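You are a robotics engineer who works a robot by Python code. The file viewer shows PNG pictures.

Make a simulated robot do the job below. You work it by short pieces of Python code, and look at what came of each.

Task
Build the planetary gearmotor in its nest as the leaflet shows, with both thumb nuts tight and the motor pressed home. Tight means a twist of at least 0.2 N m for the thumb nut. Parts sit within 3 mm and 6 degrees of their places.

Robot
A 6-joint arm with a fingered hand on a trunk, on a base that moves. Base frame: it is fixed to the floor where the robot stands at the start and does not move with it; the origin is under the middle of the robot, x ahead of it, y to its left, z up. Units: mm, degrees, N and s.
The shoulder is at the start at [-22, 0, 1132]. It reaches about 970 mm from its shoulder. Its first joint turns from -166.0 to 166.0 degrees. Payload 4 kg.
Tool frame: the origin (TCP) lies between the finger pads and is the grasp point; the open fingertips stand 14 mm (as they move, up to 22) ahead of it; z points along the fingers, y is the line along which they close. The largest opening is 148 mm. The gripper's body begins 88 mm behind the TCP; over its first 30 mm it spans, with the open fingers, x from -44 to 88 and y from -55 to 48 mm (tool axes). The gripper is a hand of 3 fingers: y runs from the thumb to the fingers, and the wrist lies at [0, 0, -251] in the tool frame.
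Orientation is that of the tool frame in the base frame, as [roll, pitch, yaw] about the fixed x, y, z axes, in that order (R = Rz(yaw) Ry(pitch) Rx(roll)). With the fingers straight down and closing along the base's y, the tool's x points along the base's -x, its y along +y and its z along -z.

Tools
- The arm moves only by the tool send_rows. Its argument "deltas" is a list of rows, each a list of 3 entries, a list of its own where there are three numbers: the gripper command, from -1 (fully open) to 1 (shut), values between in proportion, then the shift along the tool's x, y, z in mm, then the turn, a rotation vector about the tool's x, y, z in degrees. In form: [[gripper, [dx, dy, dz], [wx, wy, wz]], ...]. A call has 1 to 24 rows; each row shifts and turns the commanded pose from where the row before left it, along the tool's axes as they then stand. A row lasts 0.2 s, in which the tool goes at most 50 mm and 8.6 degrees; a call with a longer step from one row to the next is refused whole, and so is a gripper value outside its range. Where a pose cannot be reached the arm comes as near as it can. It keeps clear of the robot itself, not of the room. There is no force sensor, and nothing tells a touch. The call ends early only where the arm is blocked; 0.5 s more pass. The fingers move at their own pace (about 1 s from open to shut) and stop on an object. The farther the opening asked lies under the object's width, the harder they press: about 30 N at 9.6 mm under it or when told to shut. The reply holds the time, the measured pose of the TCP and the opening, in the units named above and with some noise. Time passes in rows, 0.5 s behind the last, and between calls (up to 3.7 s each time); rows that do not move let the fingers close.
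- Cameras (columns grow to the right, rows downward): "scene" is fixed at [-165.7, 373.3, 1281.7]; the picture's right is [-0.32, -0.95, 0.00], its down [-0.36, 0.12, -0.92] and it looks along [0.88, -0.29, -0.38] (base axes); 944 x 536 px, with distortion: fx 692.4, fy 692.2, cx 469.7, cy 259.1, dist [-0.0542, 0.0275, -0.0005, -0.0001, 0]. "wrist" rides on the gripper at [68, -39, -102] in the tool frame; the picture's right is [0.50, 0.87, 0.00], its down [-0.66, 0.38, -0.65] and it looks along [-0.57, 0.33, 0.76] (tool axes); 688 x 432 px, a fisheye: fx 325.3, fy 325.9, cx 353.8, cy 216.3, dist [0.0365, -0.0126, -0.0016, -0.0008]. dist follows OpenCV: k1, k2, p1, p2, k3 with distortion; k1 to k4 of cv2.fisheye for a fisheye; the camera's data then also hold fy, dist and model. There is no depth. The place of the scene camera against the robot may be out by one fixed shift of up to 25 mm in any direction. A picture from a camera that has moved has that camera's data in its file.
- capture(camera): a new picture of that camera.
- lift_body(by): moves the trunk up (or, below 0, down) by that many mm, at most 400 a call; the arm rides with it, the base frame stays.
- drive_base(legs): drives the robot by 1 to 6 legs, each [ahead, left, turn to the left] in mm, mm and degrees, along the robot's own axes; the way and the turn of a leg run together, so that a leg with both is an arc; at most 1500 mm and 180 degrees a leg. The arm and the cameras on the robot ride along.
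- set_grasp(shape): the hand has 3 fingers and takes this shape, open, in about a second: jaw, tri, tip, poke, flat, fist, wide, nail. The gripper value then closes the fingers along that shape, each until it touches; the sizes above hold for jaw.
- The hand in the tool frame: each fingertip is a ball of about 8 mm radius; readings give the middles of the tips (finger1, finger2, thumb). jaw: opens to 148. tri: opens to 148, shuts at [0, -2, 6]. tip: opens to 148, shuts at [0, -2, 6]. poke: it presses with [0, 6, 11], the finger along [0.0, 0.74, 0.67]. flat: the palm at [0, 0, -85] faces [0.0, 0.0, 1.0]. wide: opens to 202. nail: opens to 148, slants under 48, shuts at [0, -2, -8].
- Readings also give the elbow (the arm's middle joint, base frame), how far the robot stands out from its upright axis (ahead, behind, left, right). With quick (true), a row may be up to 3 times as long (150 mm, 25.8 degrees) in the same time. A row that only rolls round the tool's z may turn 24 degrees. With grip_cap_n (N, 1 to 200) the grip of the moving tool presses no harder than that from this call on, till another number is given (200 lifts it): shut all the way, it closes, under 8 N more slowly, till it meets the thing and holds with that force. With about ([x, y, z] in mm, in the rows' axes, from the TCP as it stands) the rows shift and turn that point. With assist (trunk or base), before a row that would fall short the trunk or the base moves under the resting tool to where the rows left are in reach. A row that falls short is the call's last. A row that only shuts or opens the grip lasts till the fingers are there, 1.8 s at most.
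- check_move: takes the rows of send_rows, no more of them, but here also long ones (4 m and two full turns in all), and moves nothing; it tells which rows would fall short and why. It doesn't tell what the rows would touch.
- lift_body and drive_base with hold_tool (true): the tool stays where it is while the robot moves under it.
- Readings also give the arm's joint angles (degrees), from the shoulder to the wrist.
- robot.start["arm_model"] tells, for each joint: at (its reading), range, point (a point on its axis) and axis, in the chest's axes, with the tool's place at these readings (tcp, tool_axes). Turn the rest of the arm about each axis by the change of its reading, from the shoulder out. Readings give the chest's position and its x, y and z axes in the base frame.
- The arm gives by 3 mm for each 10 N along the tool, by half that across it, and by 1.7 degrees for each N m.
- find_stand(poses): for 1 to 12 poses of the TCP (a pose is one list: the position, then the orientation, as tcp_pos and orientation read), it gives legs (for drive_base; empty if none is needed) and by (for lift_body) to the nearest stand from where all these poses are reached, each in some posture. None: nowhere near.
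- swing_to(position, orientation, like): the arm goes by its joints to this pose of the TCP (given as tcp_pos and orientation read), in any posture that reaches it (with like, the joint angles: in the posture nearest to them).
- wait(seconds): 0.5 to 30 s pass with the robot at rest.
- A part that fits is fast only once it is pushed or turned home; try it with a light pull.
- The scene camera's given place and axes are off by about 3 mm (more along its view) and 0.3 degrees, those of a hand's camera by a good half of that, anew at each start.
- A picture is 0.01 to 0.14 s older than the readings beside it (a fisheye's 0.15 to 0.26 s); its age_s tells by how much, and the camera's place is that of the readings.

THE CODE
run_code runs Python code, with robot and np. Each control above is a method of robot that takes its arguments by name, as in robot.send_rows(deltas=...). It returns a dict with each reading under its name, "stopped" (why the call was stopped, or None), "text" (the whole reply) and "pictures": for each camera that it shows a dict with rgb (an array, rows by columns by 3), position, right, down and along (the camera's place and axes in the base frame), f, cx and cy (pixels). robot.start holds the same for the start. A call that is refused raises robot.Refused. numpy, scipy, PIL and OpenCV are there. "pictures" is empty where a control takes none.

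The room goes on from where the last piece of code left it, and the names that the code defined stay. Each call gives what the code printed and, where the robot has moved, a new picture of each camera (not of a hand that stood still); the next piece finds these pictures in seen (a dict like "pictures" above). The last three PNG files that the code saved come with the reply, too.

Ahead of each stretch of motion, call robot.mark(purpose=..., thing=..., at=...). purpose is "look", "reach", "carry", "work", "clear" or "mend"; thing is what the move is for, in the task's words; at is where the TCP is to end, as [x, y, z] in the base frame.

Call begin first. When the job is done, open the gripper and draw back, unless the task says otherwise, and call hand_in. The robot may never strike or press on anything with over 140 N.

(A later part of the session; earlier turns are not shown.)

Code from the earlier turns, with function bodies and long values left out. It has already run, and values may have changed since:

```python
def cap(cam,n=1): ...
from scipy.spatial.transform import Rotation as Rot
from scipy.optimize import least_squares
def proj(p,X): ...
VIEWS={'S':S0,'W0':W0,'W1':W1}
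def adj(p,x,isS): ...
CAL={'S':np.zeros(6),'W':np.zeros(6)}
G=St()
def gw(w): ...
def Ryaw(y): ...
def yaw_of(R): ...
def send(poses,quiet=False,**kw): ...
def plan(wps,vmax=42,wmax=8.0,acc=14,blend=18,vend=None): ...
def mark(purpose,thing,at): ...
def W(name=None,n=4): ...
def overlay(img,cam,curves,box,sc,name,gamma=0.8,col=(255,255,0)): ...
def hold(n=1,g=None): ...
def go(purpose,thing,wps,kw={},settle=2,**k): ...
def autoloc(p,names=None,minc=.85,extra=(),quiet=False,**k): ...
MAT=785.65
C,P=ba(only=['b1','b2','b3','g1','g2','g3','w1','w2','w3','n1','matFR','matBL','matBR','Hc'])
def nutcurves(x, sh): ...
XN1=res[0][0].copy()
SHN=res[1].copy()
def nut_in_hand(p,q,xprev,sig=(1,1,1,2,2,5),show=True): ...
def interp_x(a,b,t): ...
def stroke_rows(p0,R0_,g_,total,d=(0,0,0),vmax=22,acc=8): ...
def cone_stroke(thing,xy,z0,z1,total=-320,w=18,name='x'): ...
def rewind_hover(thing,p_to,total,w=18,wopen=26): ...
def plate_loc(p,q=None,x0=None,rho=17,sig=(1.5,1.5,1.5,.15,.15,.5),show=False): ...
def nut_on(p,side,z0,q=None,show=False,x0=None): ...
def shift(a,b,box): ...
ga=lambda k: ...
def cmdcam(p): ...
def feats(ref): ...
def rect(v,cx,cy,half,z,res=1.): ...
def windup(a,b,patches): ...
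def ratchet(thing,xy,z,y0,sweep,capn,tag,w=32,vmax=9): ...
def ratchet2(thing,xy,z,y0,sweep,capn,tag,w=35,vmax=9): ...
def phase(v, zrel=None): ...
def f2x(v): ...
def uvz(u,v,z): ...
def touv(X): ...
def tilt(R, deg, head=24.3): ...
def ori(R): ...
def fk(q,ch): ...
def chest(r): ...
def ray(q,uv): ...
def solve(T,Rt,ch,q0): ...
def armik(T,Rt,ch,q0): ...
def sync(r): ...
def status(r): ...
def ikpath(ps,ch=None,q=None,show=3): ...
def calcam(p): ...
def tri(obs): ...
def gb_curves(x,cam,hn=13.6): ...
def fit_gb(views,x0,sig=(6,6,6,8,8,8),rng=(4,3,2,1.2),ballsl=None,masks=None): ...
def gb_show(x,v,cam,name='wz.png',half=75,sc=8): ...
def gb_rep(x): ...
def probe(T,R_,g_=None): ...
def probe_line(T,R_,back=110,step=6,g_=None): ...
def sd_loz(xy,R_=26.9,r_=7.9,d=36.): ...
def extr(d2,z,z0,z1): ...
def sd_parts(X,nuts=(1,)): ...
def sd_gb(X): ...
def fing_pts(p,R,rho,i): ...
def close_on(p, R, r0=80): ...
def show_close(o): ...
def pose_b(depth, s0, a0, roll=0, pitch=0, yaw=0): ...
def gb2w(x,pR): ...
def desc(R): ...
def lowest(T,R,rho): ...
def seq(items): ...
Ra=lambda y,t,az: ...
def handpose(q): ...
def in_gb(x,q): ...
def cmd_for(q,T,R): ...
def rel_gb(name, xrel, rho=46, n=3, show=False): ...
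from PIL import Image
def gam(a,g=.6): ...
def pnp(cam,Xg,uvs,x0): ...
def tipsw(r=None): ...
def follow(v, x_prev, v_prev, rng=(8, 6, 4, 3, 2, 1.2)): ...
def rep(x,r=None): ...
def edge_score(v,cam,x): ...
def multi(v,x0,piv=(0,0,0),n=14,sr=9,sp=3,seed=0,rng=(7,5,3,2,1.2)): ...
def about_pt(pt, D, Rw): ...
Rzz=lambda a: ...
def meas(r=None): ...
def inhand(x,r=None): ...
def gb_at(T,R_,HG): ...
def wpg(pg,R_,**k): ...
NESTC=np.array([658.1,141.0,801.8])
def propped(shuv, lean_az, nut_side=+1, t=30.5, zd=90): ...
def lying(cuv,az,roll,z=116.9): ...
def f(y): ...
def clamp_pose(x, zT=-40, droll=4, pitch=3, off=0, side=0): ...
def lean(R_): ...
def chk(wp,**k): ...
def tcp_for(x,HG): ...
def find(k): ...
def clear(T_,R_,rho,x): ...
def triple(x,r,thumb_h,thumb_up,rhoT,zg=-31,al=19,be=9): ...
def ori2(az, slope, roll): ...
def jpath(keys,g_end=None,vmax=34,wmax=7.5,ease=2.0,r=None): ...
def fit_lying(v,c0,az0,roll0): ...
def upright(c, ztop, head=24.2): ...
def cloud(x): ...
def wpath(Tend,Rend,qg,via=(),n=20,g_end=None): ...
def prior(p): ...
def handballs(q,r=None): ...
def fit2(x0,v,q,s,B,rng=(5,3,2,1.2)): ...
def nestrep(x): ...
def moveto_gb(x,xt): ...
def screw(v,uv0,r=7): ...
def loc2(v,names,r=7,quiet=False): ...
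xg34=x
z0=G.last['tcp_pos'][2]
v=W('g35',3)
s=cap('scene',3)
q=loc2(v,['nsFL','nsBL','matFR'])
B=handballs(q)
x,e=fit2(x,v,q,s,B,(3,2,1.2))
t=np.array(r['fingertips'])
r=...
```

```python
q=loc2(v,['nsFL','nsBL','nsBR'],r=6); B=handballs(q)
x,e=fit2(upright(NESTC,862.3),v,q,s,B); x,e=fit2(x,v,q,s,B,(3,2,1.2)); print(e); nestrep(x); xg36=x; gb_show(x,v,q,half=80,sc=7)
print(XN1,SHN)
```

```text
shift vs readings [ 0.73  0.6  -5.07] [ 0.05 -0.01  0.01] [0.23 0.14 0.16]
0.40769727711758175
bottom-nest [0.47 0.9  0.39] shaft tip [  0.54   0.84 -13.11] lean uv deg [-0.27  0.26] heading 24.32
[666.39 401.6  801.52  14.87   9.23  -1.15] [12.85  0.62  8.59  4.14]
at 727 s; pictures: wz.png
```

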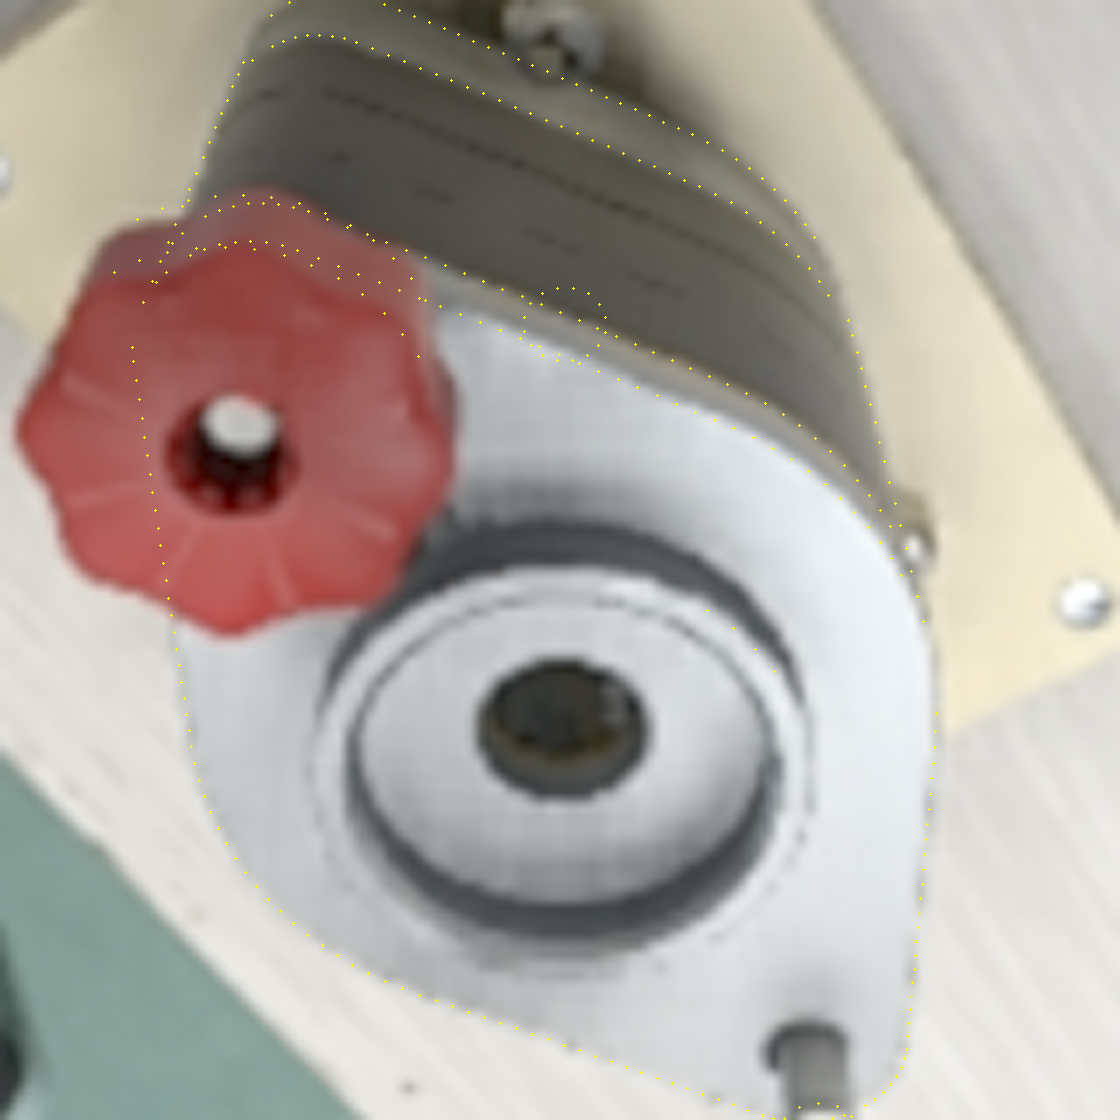

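```python
v=W('g37',6); q=loc2(v,['nsFL','nsBL','nsBR'],r=6)
xp,xn_,T=nut_on(v,1,13.4,q=q,show=True,x0=xg36)
for k in ['re1','re2','re30','re31','re32','rf0','rf1','rf2','rf3','rf40','rf41','rf42','rf5','rf6']:
    try: print(k,round(yaw_of(VIEWS[k]['cmd'][1]),1),VIEWS[k]['cmd'][0].round(1),phase(VIEWS[k]))
    except Exception as e: print(k,'err',e)
```

```text
shift vs readings [ 0.73  0.63 -4.96] [ 0.05 -0.01  0.01] [0.22 0.13 0.15]
  plate [657.76 142.31 862.43  -0.39   0.24  24.3 ] 0.37 187 | nut h 13.16 dxy [ 0.31 -0.65] phase 28.5 e 0.28 | stud-T [-12.93  28.93 -43.11]
re1 32.0 [641.3 175.6 877.8] (np.float64(32.8), 0.68, (np.float64(353.4), np.float64(190.5)))
re2 1.0 [641.  175.5 877.8] (np.float64(22.1), 0.83, (np.float64(358.2), np.float64(189.6)))
re30 1.0 [641.  175.5 877.8] (np.float64(13.5), 0.73, (np.float64(355.8), np.float64(191.9)))
re31 1.0 [641.  175.5 877.8] (np.float64(30.8), 0.61, (np.float64(352.0), np.float64(176.8)))
re32 1.0 [641.  175.5 877.8] (np.float64(20.1), 0.78, (np.float64(372.7), np.float64(210.7)))
rf0 1.0 [641.3 175.6 893. ] (np.float64(42.4), 0.64, (np.float64(355.2), np.float64(174.8)))
rf1 35.0 [639.8 174.3 877.2] (np.float64(41.7), 0.59, (np.float64(353.7), np.float64(192.0)))
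rf2 35.0 [639.6 173.6 875.2] (np.float64(43.4), 0.64, (np.float64(353.2), np.float64(193.0)))
rf3 9.0 [641.  175.  875.2] (np.float64(36.1), 0.57, (np.float64(355.9), np.float64(193.7)))
rf40 9.0 [641.  175.  875.2] (np.float64(34.5), 0.67, (np.float64(355.2), np.float64(194.5)))
rf41 9.0 [641.  175.  875.2] (np.float64(33.0), 0.67, (np.float64(354.1), np.float64(195.3)))
rf42 9.0 [641.  175.  875.2] (np.float64(30.9), 0.6, (np.float64(354.2), np.float64(195.9)))
rf5 4.0 [640.9 175.  875.2] (np.float64(12.7), 0.58, (np.float64(372.3), np.float64(175.0)))
rf6 4.0 [640.9 175.  875.2] (np.float64(0.0), 0.0, (np.float64(nan), np.float64(nan)))
at 727 s; pictures: w2.png, wz.png
```

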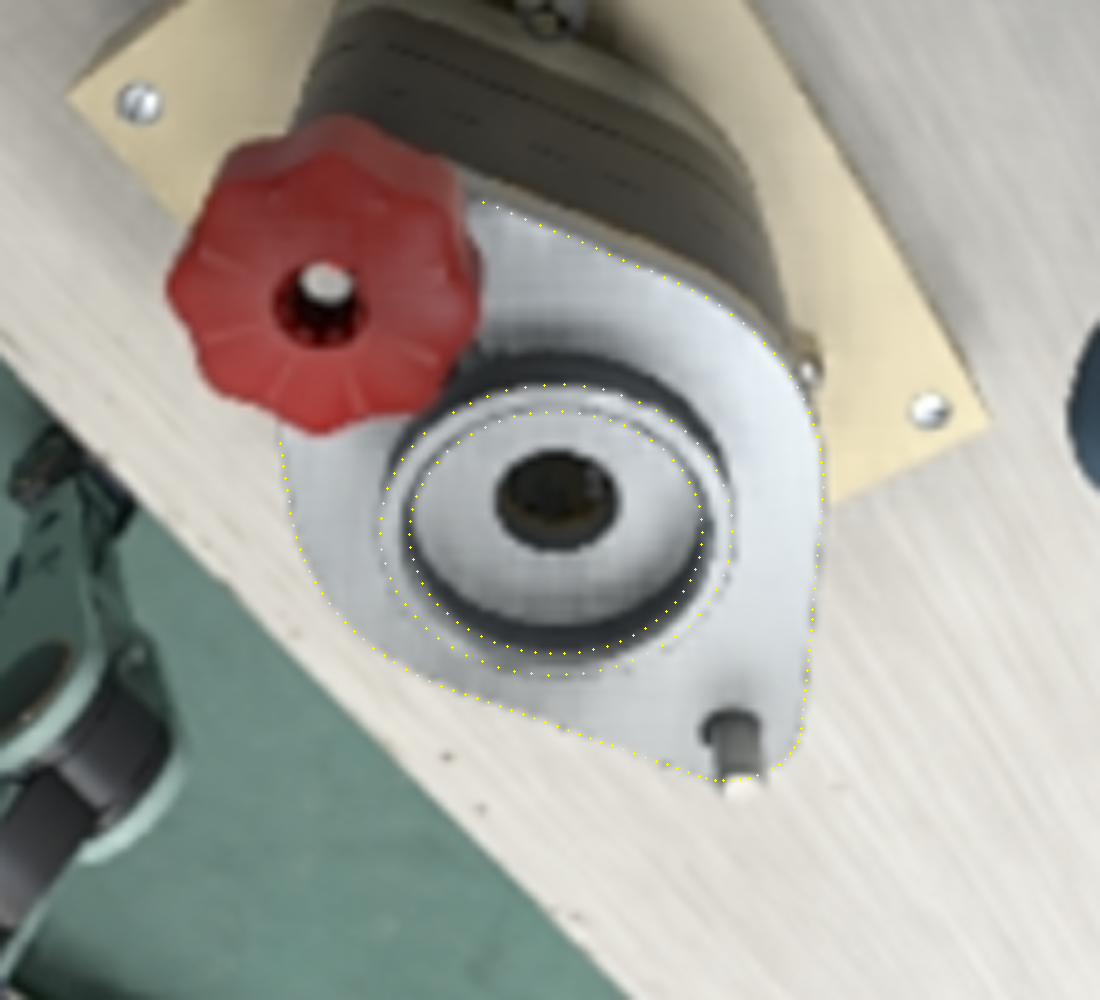

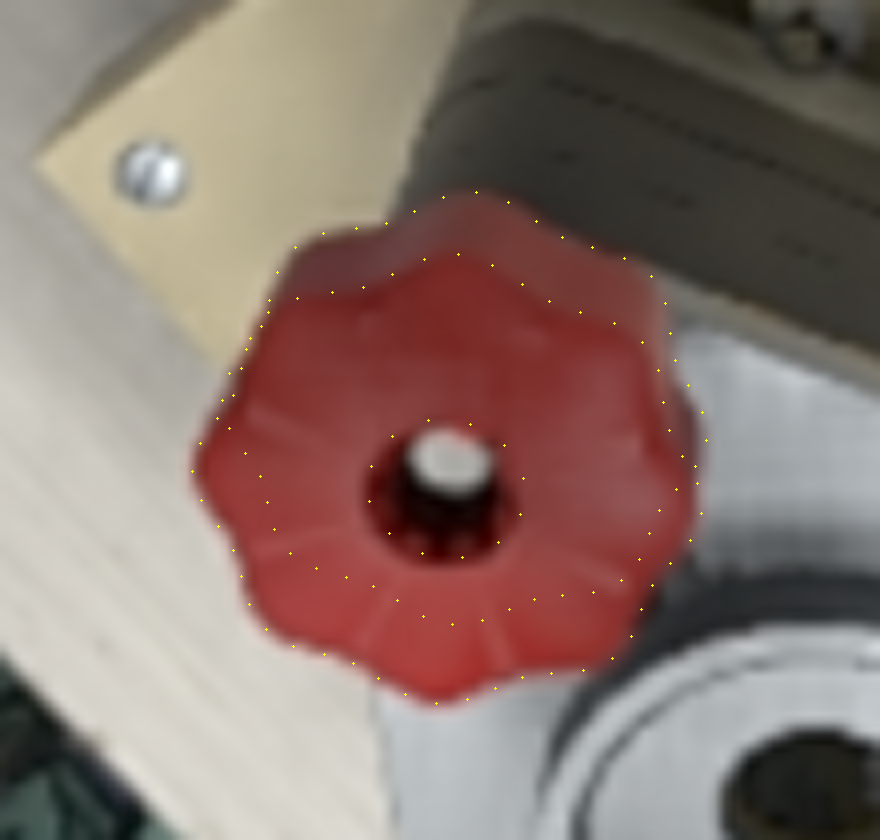

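```python
ks=['ra1','ra2','rb1','rb2','rc1','rc2','rc3','rd1','rd2','rd3','re1','re2','re30','re31','re32','rf1','rf2','rf3','rf40','rf41','rf42','rf5']
for i,L_ in enumerate(G.log):
    d=L_[3]
    if 518<d['time']<570: print(i,d['time'],'cmd',L_[0].round(1),round(yaw_of(L_[1])),'g',round(L_[2],2),'err',(np.array(d['tcp_pos'])-L_[0]).round(1),d['fingertips'])
ims=[np.array(Image.fromarray(gam(VIEWS[k]['f32'],.7)[110:290,265:445]).resize((360,360),Image.BICUBIC)) for k in ['re1','re2','re30','re31','rf1','rf2','rf3','rf40','rf41','rf42','rf5','rd2']]
Image.fromarray(np.vstack([np.hstack(ims[i:i+4]) for i in (0,4,8)])).save('a.png')
for k in ks:
    try: print(k,round(yaw_of(VIEWS[k]['cmd'][1]),1),phase(VIEWS[k])[0],end=' | ')
    except Exception as e: pass
```

```text
281 518.6 cmd [642.1 176.  878.5] 35 g 0.54 err [ 0.  -0.4  3.5] [[19.9, 12.7, 6.3], [-21.4, 13.3, 6.1], [-0.3, -24.7, 5.4]]
282 519.1 cmd [641.6 175.8 877.1] 33 g 0.54 err [-0.2  0.7  2.6] [[19.9, 12.7, 6.3], [-21.4, 13.3, 6.1], [-0.3, -24.7, 5.4]]
283 520.3 cmd [641.6 175.8 877.1] 33 g 1.0 err [0.1 0.2 1.2] [[15.7, 9.1, 6.0], [-14.9, 8.4, 5.5], [0.1, -16.8, 4.6]]
284 522.2 cmd [641.5 175.7 877.1] 19 g 1.0 err [0.4 0.1 1.4] [[16.8, 7.7, 6.0], [-14.2, 9.8, 6.6], [0.1, -16.8, 4.6]]
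285 524.5 cmd [641.4 175.7 877.1] 7 g 1.0 err [ 1.4 -0.1  1.6] [[13.9, 10.9, 5.9], [-15.8, 7.3, 6.7], [0.1, -16.8, 4.6]]
286 526.2 cmd [641.4 175.7 877.1] 7 g 0.58 err [ 1.1 -1.3  2.4] [[19.4, 12.0, 6.4], [-21.2, 10.9, 6.0], [-0.5, -22.1, 4.9]]
287 527.6 cmd [641.8 175.7 878. ] 33 g 0.58 err [0.9 0.6 1.5] [[19.5, 11.6, 6.5], [-21.2, 10.9, 6.0], [-0.1, -23.1, 6.3]]
288 528.5 cmd [641.8 175.7 878. ] 33 g 1.0 err [0.8 0.6 1.1] [[14.9, 9.4, 5.3], [-15.9, 9.4, 5.4], [-0.2, -18.1, 5.8]]
289 531.1 cmd [641.6 175.6 878. ] 7 g 1.0 err [1.  0.3 1.7] [[16.4, 8.4, 5.0], [-14.4, 9.1, 5.4], [0.5, -17.8, 4.8]]
290 532.7 cmd [641.6 175.6 878. ] 7 g 0.58 err [ 1.1 -1.1  1.5] [[17.6, 10.8, 6.3], [-18.0, 11.1, 6.4], [0.0, -20.8, 4.8]]
291 534.0 cmd [641.7 175.6 877.8] 33 g 0.58 err [ 1.  -1.1  1.7] [[20.0, 10.9, 6.3], [-19.8, 11.5, 5.7], [-0.2, -24.1, 5.7]]
292 534.9 cmd [641.7 175.6 877.8] 33 g 1.0 err [0.6 0.6 0.9] [[15.1, 9.5, 5.4], [-15.4, 8.9, 5.0], [0.3, -18.0, 4.6]]
293 537.1 cmd [641.5 175.5 877.8] 6 g 1.0 err [1.1 0.1 1.1] [[15.1, 9.5, 5.4], [-13.6, 11.0, 4.4], [0.1, -17.5, 4.8]]
294 538.4 cmd [641.5 175.5 877.8] 6 g 0.58 err [ 0.9 -0.7  1. ] [[18.3, 10.8, 4.8], [-16.4, 12.0, 5.3], [-0.1, -19.6, 5.4]]
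295 539.7 cmd [641.7 175.6 877.6] 34 g 0.58 err [ 1.6 -0.8  2.8] [[18.3, 10.8, 4.8], [-18.0, 12.1, 4.8], [-0.1, -19.6, 5.4]]
296 540.4 cmd [641.7 175.6 877.6] 34 g 1.0 err [ 1.7 -1.9  1.3] [[14.8, 8.7, 5.4], [-15.1, 10.1, 6.4], [-0.2, -19.0, 5.2]]
297 542.0 cmd [641.5 175.5 877.6] 6 g 1.0 err [ 0.8 -1.6 -0.2] [[16.3, 5.5, 5.1], [-12.3, 11.7, 5.1], [0.3, -18.5, 4.3]]
298 542.2 cmd [641.5 175.5 877.6] 6 g 1.0 err [ 0.9 -1.6 -0.2] [[15.3, 6.5, 4.8], [-13.0, 12.0, 4.8], [0.3, -18.5, 4.3]]
299 543.2 cmd [641.5 175.5 877.6] 6 g 0.57 err [-0.3 -0.1  2.8] [[18.7, 7.8, 4.8], [-15.4, 13.9, 6.5], [0.2, -20.5, 5.8]]
300 544.8 cmd [641.4 175.6 877.8] 33 g 0.57 err [ 0.2 -0.3  2.7] [[18.7, 7.8, 4.8], [-15.3, 12.8, 4.4], [0.2, -20.5, 5.8]]
301 546.5 cmd [641.4 175.6 877.8] 33 g 1.0 err [ 1.8 -1.2 -0.1] [[14.1, 8.5, 3.8], [-13.9, 9.9, 5.2], [0.7, -17.4, 4.6]]
302 548.2 cmd [641.1 175.5 877.8] 1 g 1.0 err [ 0.4 -0.6  2.1] [[16.9, 4.2, 4.1], [-11.1, 12.9, 4.2], [0.7, -17.4, 4.6]]
303 548.6 cmd [641.1 175.5 877.8] 1 g 1.0 err [ 0.6 -0.9  2.3] [[14.6, 6.1, 4.4], [-13.9, 11.0, 4.7], [0.7, -17.4, 4.6]]
304 551.0 cmd [641.3 175.6 877.8] 32 g 0.53 err [ 1.  -0.9  3.3] [[16.8, 9.1, 4.9], [-18.4, 11.4, 5.9], [0.3, -21.0, 3.6]]
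305 552.4 cmd [641.3 175.6 877.8] 32 g 1.0 err [ 0.9 -0.7  2. ] [[16.3, 9.2, 4.9], [-15.0, 9.1, 4.9], [-0.2, -17.6, 5.0]]
306 554.2 cmd [641.  175.5 877.8] 1 g 1.0 err [ 1.1 -0.4  1.9] [[17.4, 4.6, 3.9], [-12.4, 10.8, 3.6], [0.4, -16.6, 4.9]]
307 555.0 cmd [641.  175.5 877.8] 1 g 1.0 err [ 2.4 -1.8  2. ] [[14.7, 9.2, 4.3], [-16.5, 8.0, 5.5], [-0.1, -17.0, 4.8]]
308 556.1 cmd [641.  175.5 877.8] 1 g 1.0 err [ 2.9 -0.4  7.3] [[-12.1, 9.1, -4.2], [-3.0, -13.9, -1.0], [0.1, 6.8, -2.1]]
309 556.8 cmd [641.  175.5 877.8] 1 g 1.0 err [ 2.9 -0.1  6.3] [[-12.3, 9.0, -2.1], [-3.2, -14.4, -0.3], [0.1, 5.4, -0.4]]
310 557.7 cmd [641.3 175.6 893. ] 1 g 1.0 err [ 1.3 -2.4  3.2] [[-8.6, 8.2, -0.6], [-10.3, -8.1, 5.6], [0.2, 2.6, 2.6]]
311 558.6 cmd [641.3 175.6 893. ] 1 g 0.51 err [ 1.3 -2.3  3.1] [[21.7, 12.3, 5.8], [-22.6, 13.3, 6.5], [-0.2, -26.2, 5.4]]
312 558.9 cmd [641.3 175.6 893. ] 1 g 0.51 err [ 1.3 -2.3  3.1] [[21.7, 12.3, 5.8], [-22.6, 13.3, 6.5], [-0.2, -26.2, 5.4]]
313 561.0 cmd [639.8 174.3 877.2] 35 g 0.51 err [ 1.5 -1.1  3.4] [[21.7, 12.3, 5.8], [-22.6, 13.3, 6.5], [-0.2, -26.2, 5.4]]
314 561.7 cmd [639.6 173.6 875.2] 35 g 0.51 err [1.5 0.1 1.8] [[21.7, 12.3, 5.8], [-22.6, 13.3, 6.5], [-0.2, -26.2, 5.4]]
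315 562.8 cmd [639.6 173.6 875.2] 35 g 1.0 err [1.8 0.5 1.4] [[16.2, 9.5, 5.5], [-15.3, 9.4, 5.0], [-0.3, -17.6, 5.2]]
316 564.5 cmd [641.  175.  875.2] 9 g 1.0 err [ 0.9 -0.2  2. ] [[18.1, 6.4, 4.9], [-11.5, 12.7, 5.7], [-0.1, -17.0, 4.8]]
317 565.2 cmd [641.  175.  875.2] 9 g 1.0 err [ 1.3 -0.1  2. ] [[17.4, 7.5, 4.4], [-13.5, 10.9, 5.4], [-0.1, -17.0, 4.8]]
318 565.8 cmd [641.  175.  875.2] 9 g 1.0 err [ 1.4 -0.   2. ] [[15.4, 8.2, 5.3], [-13.7, 10.9, 4.5], [-0.1, -17.0, 4.8]]
319 566.3 cmd [641.  175.  875.2] 9 g 1.0 err [ 1.6 -0.8  2.6] [[15.0, 7.1, 4.2], [-14.7, 10.3, 4.4], [-0.1, -17.0, 4.8]]
320 568.0 cmd [640.9 175.  875.2] 4 g 1.0 err [ 1.6 -0.9  2.6] [[-7.9, 7.8, -2.1], [-9.5, -7.6, 4.9], [0.0, 1.1, 3.6]]
321 569.1 cmd [640.9 175.  875.2] 4 g 0.55 err [ 1.5 -0.8  2.7] [[21.9, 11.7, 6.5], [-21.1, 11.4, 5.7], [0.3, -24.0, 5.6]]
322 569.6 cmd [640.9 175.  875.2] 4 g 0.55 err [ 1.6 -0.8  2.7] [[21.9, 11.7, 6.5], [-21.1, 11.4, 5.7], [0.3, -24.0, 5.6]]
ra1 33.0 28.3 | ra2 7.0 10.5 | rb1 33.0 5.6 | rb2 6.0 30.7 | rc1 34.0 30.7 | rc2 6.0 21.0 | rc3 6.0 20.2 | rd1 33.0 16.3 | rd2 1.0 13.4 | rd3 1.0 11.3 | re1 32.0 32.8 | re2 1.0 22.1 | re30 1.0 13.5 | re31 1.0 30.8 | re32 1.0 20.1 | rf1 35.0 41.7 | rf2 35.0 43.4 | rf3 9.0 36.1 | rf40 9.0 34.5 | rf41 9.0 33.0 | rf42 9.0 30.9 | rf5 4.0 12.7 |
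at 727 s; pictures: a.png
```

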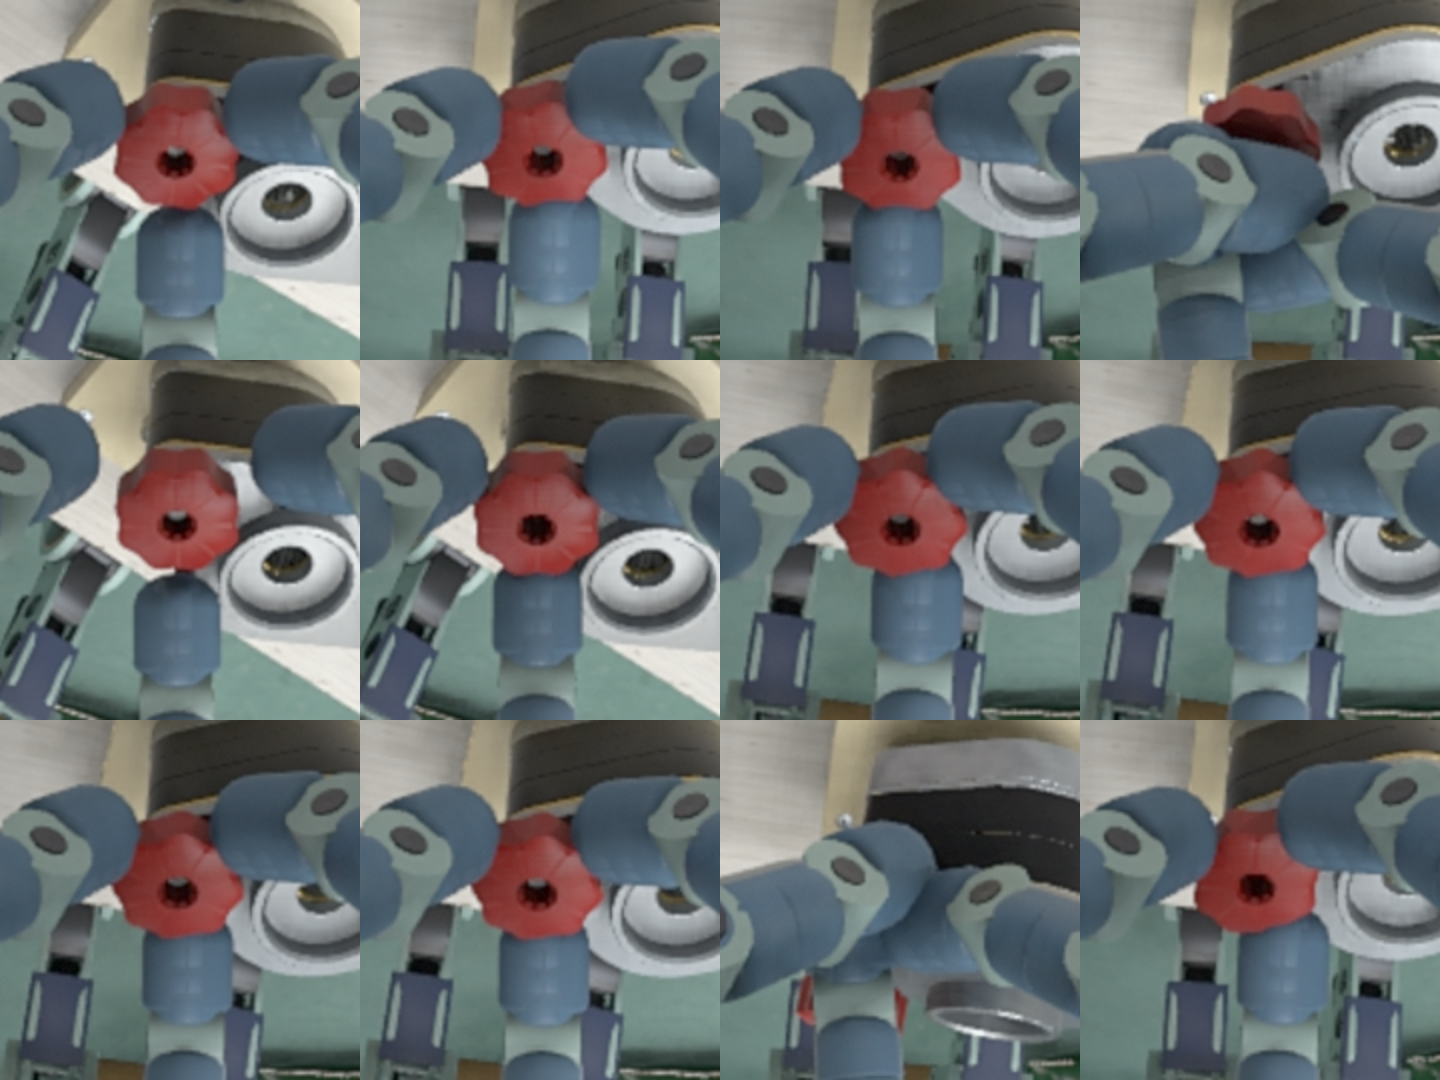

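```python
i0=find('n2_a')
for i in list(range(i0-1,229))+list(range(248,282)):
    L_=G.log[i]; d=L_[3]; t=np.array(d['fingertips']); print(i,d['time'],'cmd',L_[0].round(1),desc(L_[1]),'wc',round((1-L_[2])*74,1),'w',d['width'],'err',(np.array(d['tcp_pos'])-L_[0]).round(1),'q6',d['joint angles'][6])
ims=[gam(VIEWS[k]['f32'],.8) for k in ['n2_a','n2_b','n2_d','n2_e']]
Image.fromarray(np.vstack([np.hstack(ims[:2]),np.hstack(ims[2:])])).save('a.png')
```

```text
221 393.4 cmd [662.8 129.3 895.9] tilt 0 az 6 yaw 205 wc 68.0 w 67.7 err [-0.1 -2.2  1.5] q6 -86.1
222 396.1 cmd [680.6 367.2 822.1] tilt 0 az -90 yaw 204 wc 38.0 w 37.8 err [-0.1 -0.8 -0.3] q6 -64.5
223 397.4 cmd [680.3 366.  804.2] tilt 0 az -90 yaw 204 wc 34.0 w 34.3 err [-0.  -0.8  0.2] q6 -64.6
224 398.7 cmd [680.3 366.  804.2] tilt 0 az -90 yaw 204 wc 0.0 w 23.0 err [-0.  -0.8  0.3] q6 -64.6
225 403.2 cmd [642.1 174.3 888.4] tilt 0 az -10 yaw 284 wc 0.0 w 23.3 err [ 0.3 -2.   0.8] q6 -156.9
226 405.1 cmd [642.4 175.  883.2] tilt 0 az -10 yaw 284 wc 0.0 w 22.8 err [ 1.1 -0.9  2.1] q6 -156.7
227 408.4 cmd [641.3 174.1 882.4] tilt 0 az -170 yaw 124 wc 0.0 w 22.2 err [ 0.7 -1.7  2.3] q6 2.5
228 411.7 cmd [641.9 174.8 882.2] tilt 0 az 30 yaw 324 wc 0.0 w 22.2 err [ 0.7 -1.   2. ] q6 162.4
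248 452.8 cmd [642.3 174.5 903.1] tilt 0 az -92 yaw 203 wc 80.0 w 79.5 err [ 0.1 -1.3  0.2] q6 -75.9
249 455.7 cmd [643.1 175.4 894.1] tilt 0 az -9 yaw 285 wc 18.0 w 18.1 err [ 0.9 -0.1  0.5] q6 -158.3
250 457.2 cmd [642.9 175.1 887.8] tilt 0 az -9 yaw 285 wc 18.0 w 19.0 err [ 1.7 -1.1  4.7] q6 -158.4
251 461.9 cmd [642.9 175.1 887.5] tilt 0 az 31 yaw 325 wc 18.0 w 17.6 err [ 1.2 -1.1  4.6] q6 161.2
252 462.8 cmd [642.9 175.1 894.5] tilt 0 az 31 yaw 325 wc 18.0 w 18.1 err [-0.2 -1.7  0.3] q6 161.3
253 466.9 cmd [643.1 175.4 894.1] tilt 0 az -9 yaw 285 wc 18.0 w 18.2 err [ 0.2 -2.   2.6] q6 -158.2
254 467.7 cmd [642.6 175.4 886.6] tilt 0 az -9 yaw 285 wc 18.0 w 19.2 err [ 0.3 -0.1  4.9] q6 -158.3
255 472.0 cmd [642.6 175.4 885.8] tilt 0 az 31 yaw 325 wc 18.0 w 18.0 err [ 0.  -0.7  2.4] q6 161.9
256 472.9 cmd [642.9 175.1 894.5] tilt 0 az 31 yaw 325 wc 18.0 w 17.7 err [ 0.8 -1.   1.8] q6 161.8
257 476.8 cmd [642.2 175.8 893. ] tilt 0 az -9 yaw 285 wc 18.0 w 18.4 err [ 0.3 -2.4  1.3] q6 -158.3
258 477.6 cmd [642.6 175.9 885.5] tilt 0 az -9 yaw 285 wc 18.0 w 18.9 err [-0.3 -1.5  5.2] q6 -158.2
259 481.9 cmd [642.6 175.9 885.2] tilt 0 az 31 yaw 325 wc 18.0 w 19.4 err [ 0.8 -3.1  5.7] q6 162.2
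260 485.2 cmd [642.6 175.9 893.5] tilt 0 az 105 yaw 39 wc 34.0 w 34.5 err [ 0.7 -2.   2.5] q6 87.9
261 486.1 cmd [642.5 176.2 879.8] tilt 0 az 101 yaw 35 wc 34.0 w 34.5 err [ 1.1 -2.   0.8] q6 92.1
262 486.6 cmd [642.5 176.  879. ] tilt 0 az 101 yaw 35 wc 34.0 w 34.5 err [ 1.1 -0.7  0.2] q6 92.1
263 487.7 cmd [642.5 176.  879. ] tilt 0 az 101 yaw 35 wc 0.0 w 22.8 err [ 1.  -0.9 -0.1] q6 92.1
264 490.4 cmd [642.3 175.9 879. ] tilt 0 az 74 yaw 8 wc 0.0 w 22.9 err [-0.1 -0.5  1.4] q6 118.9
265 492.3 cmd [642.3 175.9 879. ] tilt 0 az 74 yaw 8 wc 32.0 w 32.2 err [-0.1 -0.5  1.3] q6 118.9
266 493.1 cmd [642.5 175.9 893. ] tilt 0 az 74 yaw 8 wc 32.0 w 32.2 err [-0.9  0.3  1. ] q6 118.9
267 496.6 cmd [642.6 175.9 893. ] tilt 0 az -9 yaw 285 wc 18.0 w 17.5 err [ 0.6 -0.5  2.1] q6 -158.4
268 497.1 cmd [642.6 175.9 885.3] tilt 0 az -9 yaw 285 wc 18.0 w 17.8 err [ 0.3 -0.6  6. ] q6 -158.3
269 500.5 cmd [642.6 175.9 885.1] tilt 0 az 101 yaw 35 wc 18.0 w 18.3 err [-0.7 -1.9  2.9] q6 91.2
270 501.4 cmd [642.6 175.9 885.1] tilt 0 az 101 yaw 35 wc 34.0 w 34.2 err [-0.2 -0.9  1.3] q6 91.4
271 502.1 cmd [642.4 176.  879.2] tilt 0 az 101 yaw 35 wc 34.0 w 34.2 err [ 0.4 -1.8  2.3] q6 91.4
272 502.6 cmd [642.1 176.2 877.5] tilt 0 az 101 yaw 35 wc 34.0 w 34.2 err [ 1.  -1.5  1.5] q6 91.5
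273 503.9 cmd [642.1 176.2 877.5] tilt 0 az 101 yaw 35 wc 0.0 w 22.3 err [0.9 0.  1.7] q6 91.4
274 506.4 cmd [641.9 176.1 877.5] tilt 0 az 74 yaw 8 wc 0.0 w 22.5 err [ 1.2 -0.6 -0.4] q6 118.4
275 508.3 cmd [641.9 176.1 877.5] tilt 0 az 74 yaw 8 wc 32.0 w 32.5 err [-0.6  0.8  1.7] q6 118.6
276 509.0 cmd [642.2 175.9 893. ] tilt 0 az 74 yaw 8 wc 32.0 w 32.5 err [-1.  -0.5  2.4] q6 118.5
277 512.5 cmd [642.3 175.9 893. ] tilt 0 az -9 yaw 285 wc 14.0 w 14.7 err [-0.7 -0.7  2.1] q6 -158.4
278 513.3 cmd [642.3 175.9 885.3] tilt 0 az -9 yaw 285 wc 14.0 w 15.5 err [ 0.5 -0.8  5.2] q6 -158.3
279 517.0 cmd [642.3 175.9 885. ] tilt 0 az 101 yaw 35 wc 14.0 w 13.5 err [ 0.6 -2.   4.8] q6 92.2
280 517.9 cmd [642.3 175.9 885. ] tilt 0 az 101 yaw 35 wc 34.0 w 34.9 err [ 0.6 -0.5  1.7] q6 92.4
281 518.6 cmd [642.1 176.  878.5] tilt 0 az 101 yaw 35 wc 34.0 w 34.0 err [ 0.  -0.4  3.5] q6 92.5
at 727 s; pictures: a.png
```

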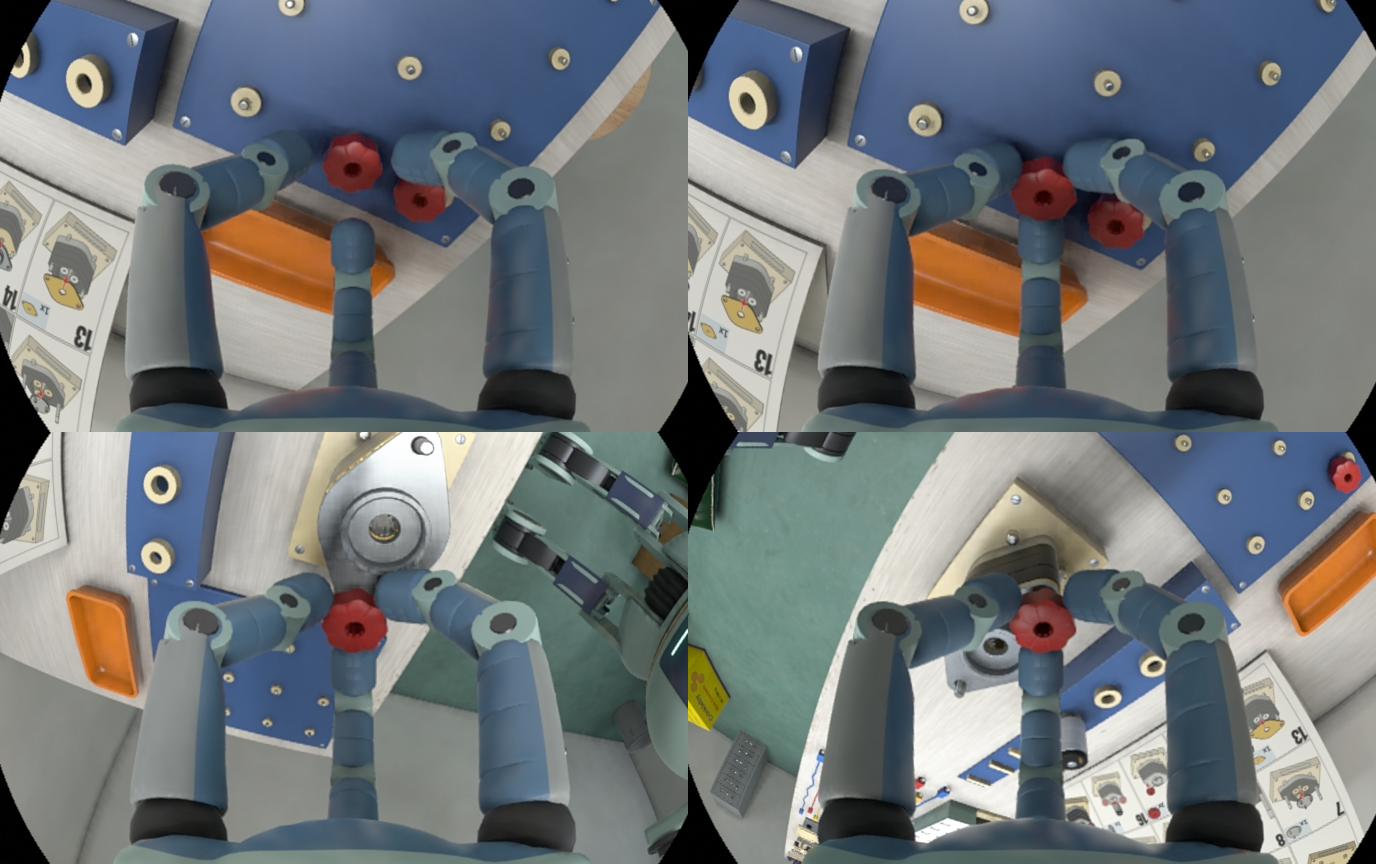

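```python
hd=np.radians(G.last['robot x, y, heading'][2]); d=np.array([280-235.4,-85.6+217.1]); a_,l_=d@[np.cos(hd),np.sin(hd)],d@[-np.sin(hd),np.cos(hd)]; print(a_,l_)
mark('reach','thumb nut',G.p+np.r_[d,0]); r=robot.drive_base(legs=[[float(a_),float(l_),0.]]); status(r); sync(r)
v=W('h0',4); s=cap('scene',4)
Image.fromarray(gam(v['f32'],.8)).resize((1376,864),Image.BICUBIC).save('a.png')
q=autoloc(v,search=6,minc=.7)
```

```text
95.29285464574201 100.99842500487561
{'time': 729.2, 'stopped': None, 'tcp_pos': [699.6, 277.4, 908.2], 'orientation': [178.0, 4.9, 50.0], 'joint angles': [-16.9, 42.2, 0.0, 80.7, -5.9, 54.9, 84.9], 'robot x, y, heading': [277.6, -88.4, 24.6], 'trunk travel left (down, up)': [-282.0, 35.0], 'chest position': [229.1, -107.6, 1136.6], 'chest axes': [[0.9024, 0.4124, -0.125], [-0.4157, 0.9095, -0.0002], [0.1136, 0.0521, 0.9922]], 'stands out': [619.0, 273.0, 348.0, 260.0]}
  loc shift [-0.29 -0.23  0.73] [-0.   -0.07  0.03] {'nsBL': 2.84, 'bsFL': 0.44, 'bsFR': 0.23, 'matFL': 0.21}
at 729 s; pictures: scene, wrist, a.png
```

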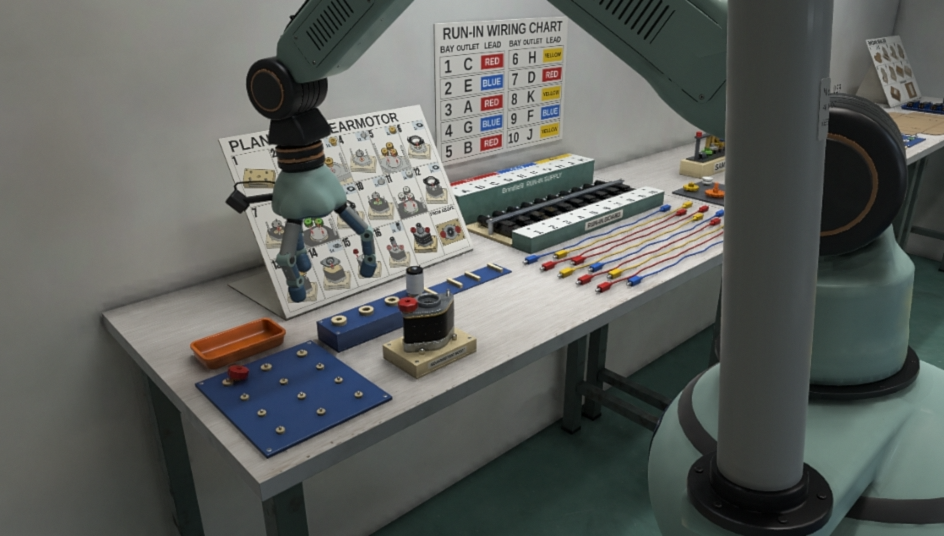

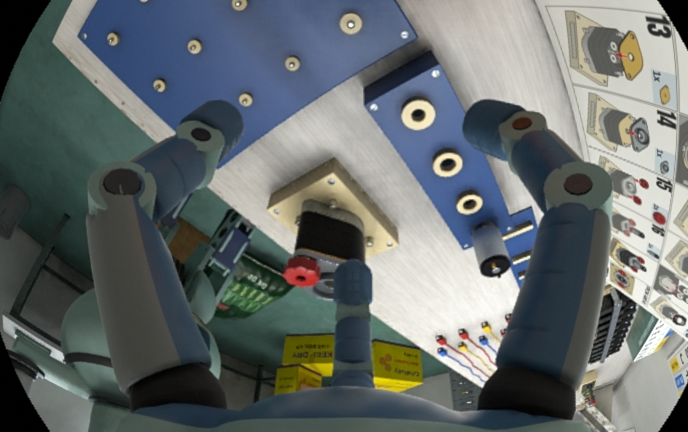

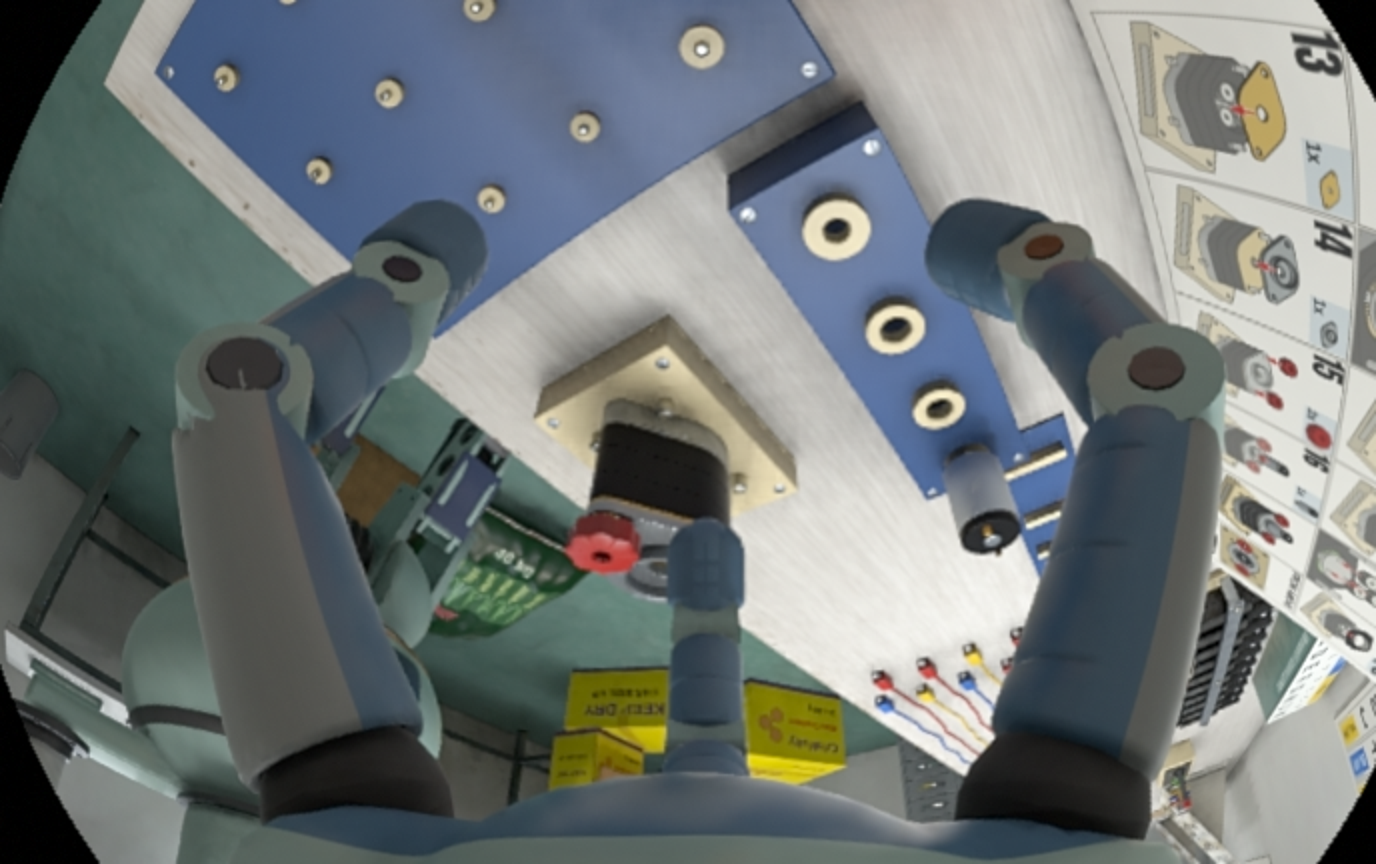

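```python
ims=[]
for k in ['n2_a','n2_b','n2_c','n2_e']:
    vv=VIEWS[k]; c=adj(vv,CAL['W'],0); u=np.round(proj(c,XN1[None,:3])[0]).astype(int); print(k,u)
    u=np.clip(u,35,[688-35,432-35]); ims.append(np.array(Image.fromarray(gam(vv['f32'],.7)[u[1]-35:u[1]+35,u[0]-35:u[0]+35]).resize((560,560),Image.BICUBIC)))
Image.fromarray(np.vstack([np.hstack(ims[:2]),np.hstack(ims[2:])])).save('a.png')
s=cap('scene',8); Image.fromarray(gam(s['f32'],.7)[350:400,210:270]).resize((960,800),Image.BICUBIC).save('b.png')
```

```text
n2_a [420 202]
n2_b [427 229]
n2_c [175 263]
n2_e [662  45]
at 729 s; pictures: a.png, b.png
```

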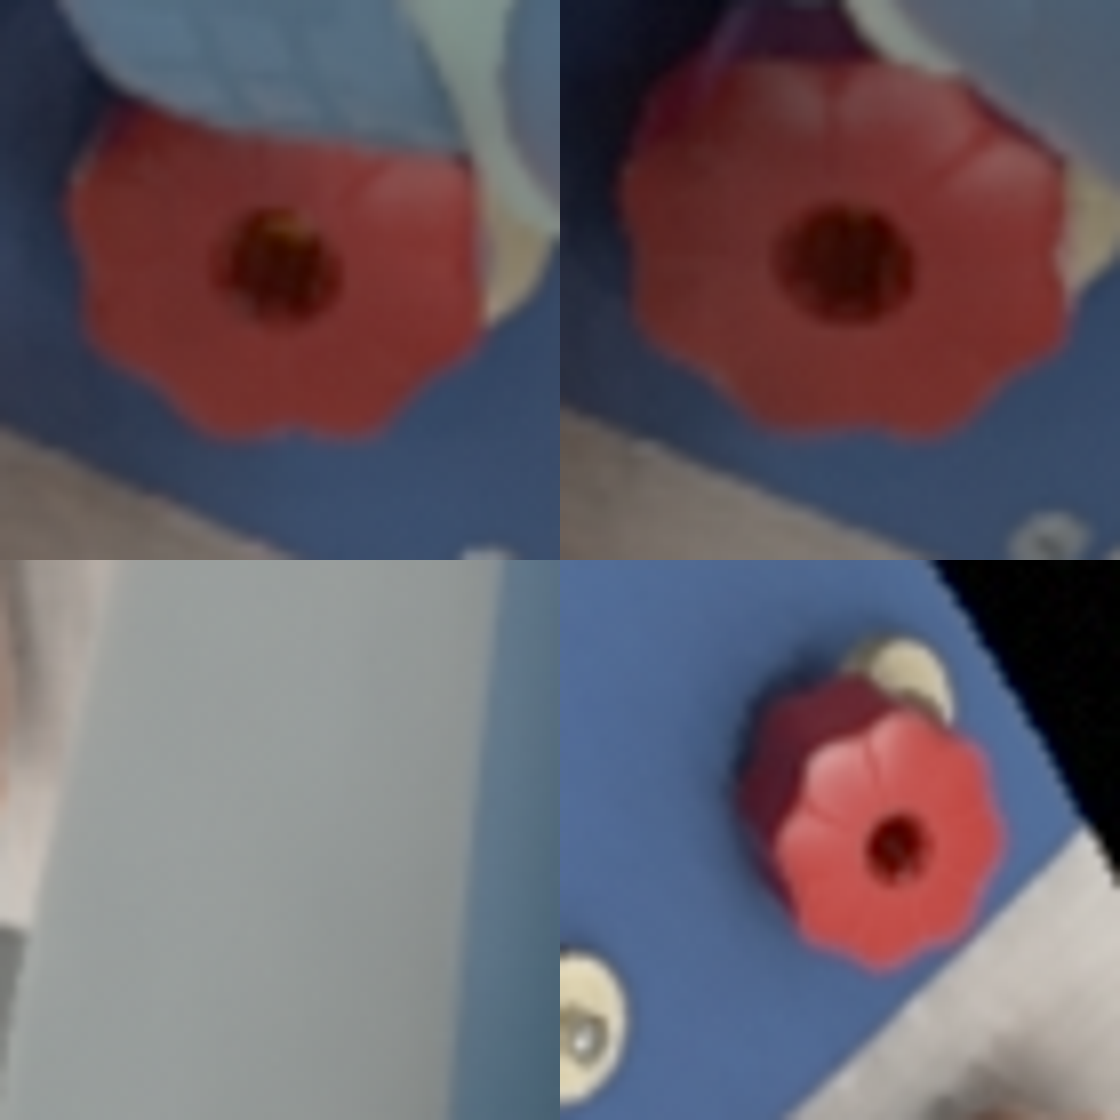

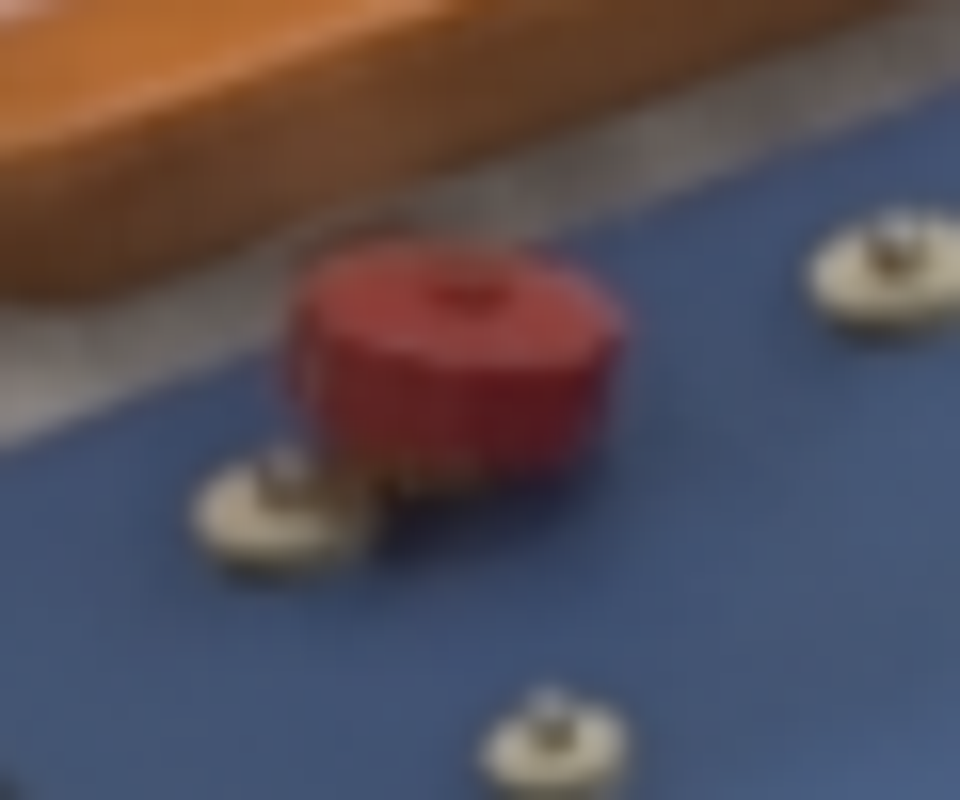

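```python
def nutR(x,yaw):
    return Rot.from_rotvec(np.radians([x[3],x[4],0])).as_matrix()@Ryaw(yaw)
def nutgrasp(x,yaw,depth=3.2):
    R_=nutR(x,yaw); return x[:3]+R_[:,2]*(depth-6),R_
OFF2=np.zeros(3)
Tg,Rg_=nutgrasp(XN1,150); print(Tg,desc(Rg_),lowest(Tg,Rg_,25)-MAT)
wp=[dict(p=Tg-Rg_[:,2]*24+[0,0,28]+uvz(-5,-25,0),R=nutR(XN1*[1,1,1,.8,.8,1],135),w=44),dict(p=Tg-Rg_[:,2]*24,R=Rg_,w=38,v=22)]
ps,txt=chk(wp); print(txt,len(ps))
if txt.startswith('every'):
    r=go('reach','thumb nut',wp,settle=2)
    v=W('h1',5); q=autoloc(v,search=5,minc=.75); print('readings off',q['position']-calcam(v)['position'])
    x,T=nut_in_hand(v,q,XN1,sig=(2,2,1.5,4,4,12),show=False); u=proj(q,x[None,:3])[0].astype(int)
    overlay(v['f32'],q,[c_[::2] for c_ in nutcurves(x,SHN)[0]],(u[0]-60,u[1]-55,u[0]+60,u[1]+55),8,'wz.png')
```

```text
[666.83 400.88 804.19] tilt 18 az -82 yaw 151 -1.7698238721210373
every row is in reach 15
t 733.4 tcp [669.7 393.2 826.2] cmd [670.64 394.75 827.08] err [-0.94 -1.55 -0.88] rot err [ 0.07 -0.13  0.02] yaw 151.1 w 37.4 stopped None
   tips [[23.2, 13.0, 5.2], [-23.5, 13.0, 5.4], [-0.3, -27.1, 6.2]] q [-18.5, 54.3, 0.0, 73.2, 21.5, 44.3, -32.4]
  loc shift [ 0.62  0.92 -0.17] [-0.01  0.14 -0.04] {'bsFL': 0.08}
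readings off [ 0.62  0.92 -0.17]
  nut [665.75 400.08 800.48  17.54   8.96  -1.39] rel [ -6.27   5.55 -27.51] tool [ 0.58 -2.41 28.65] e 0.24 off [ 1.38 -0.22  0.91]
at 733 s; pictures: scene, wrist, wz.png
```

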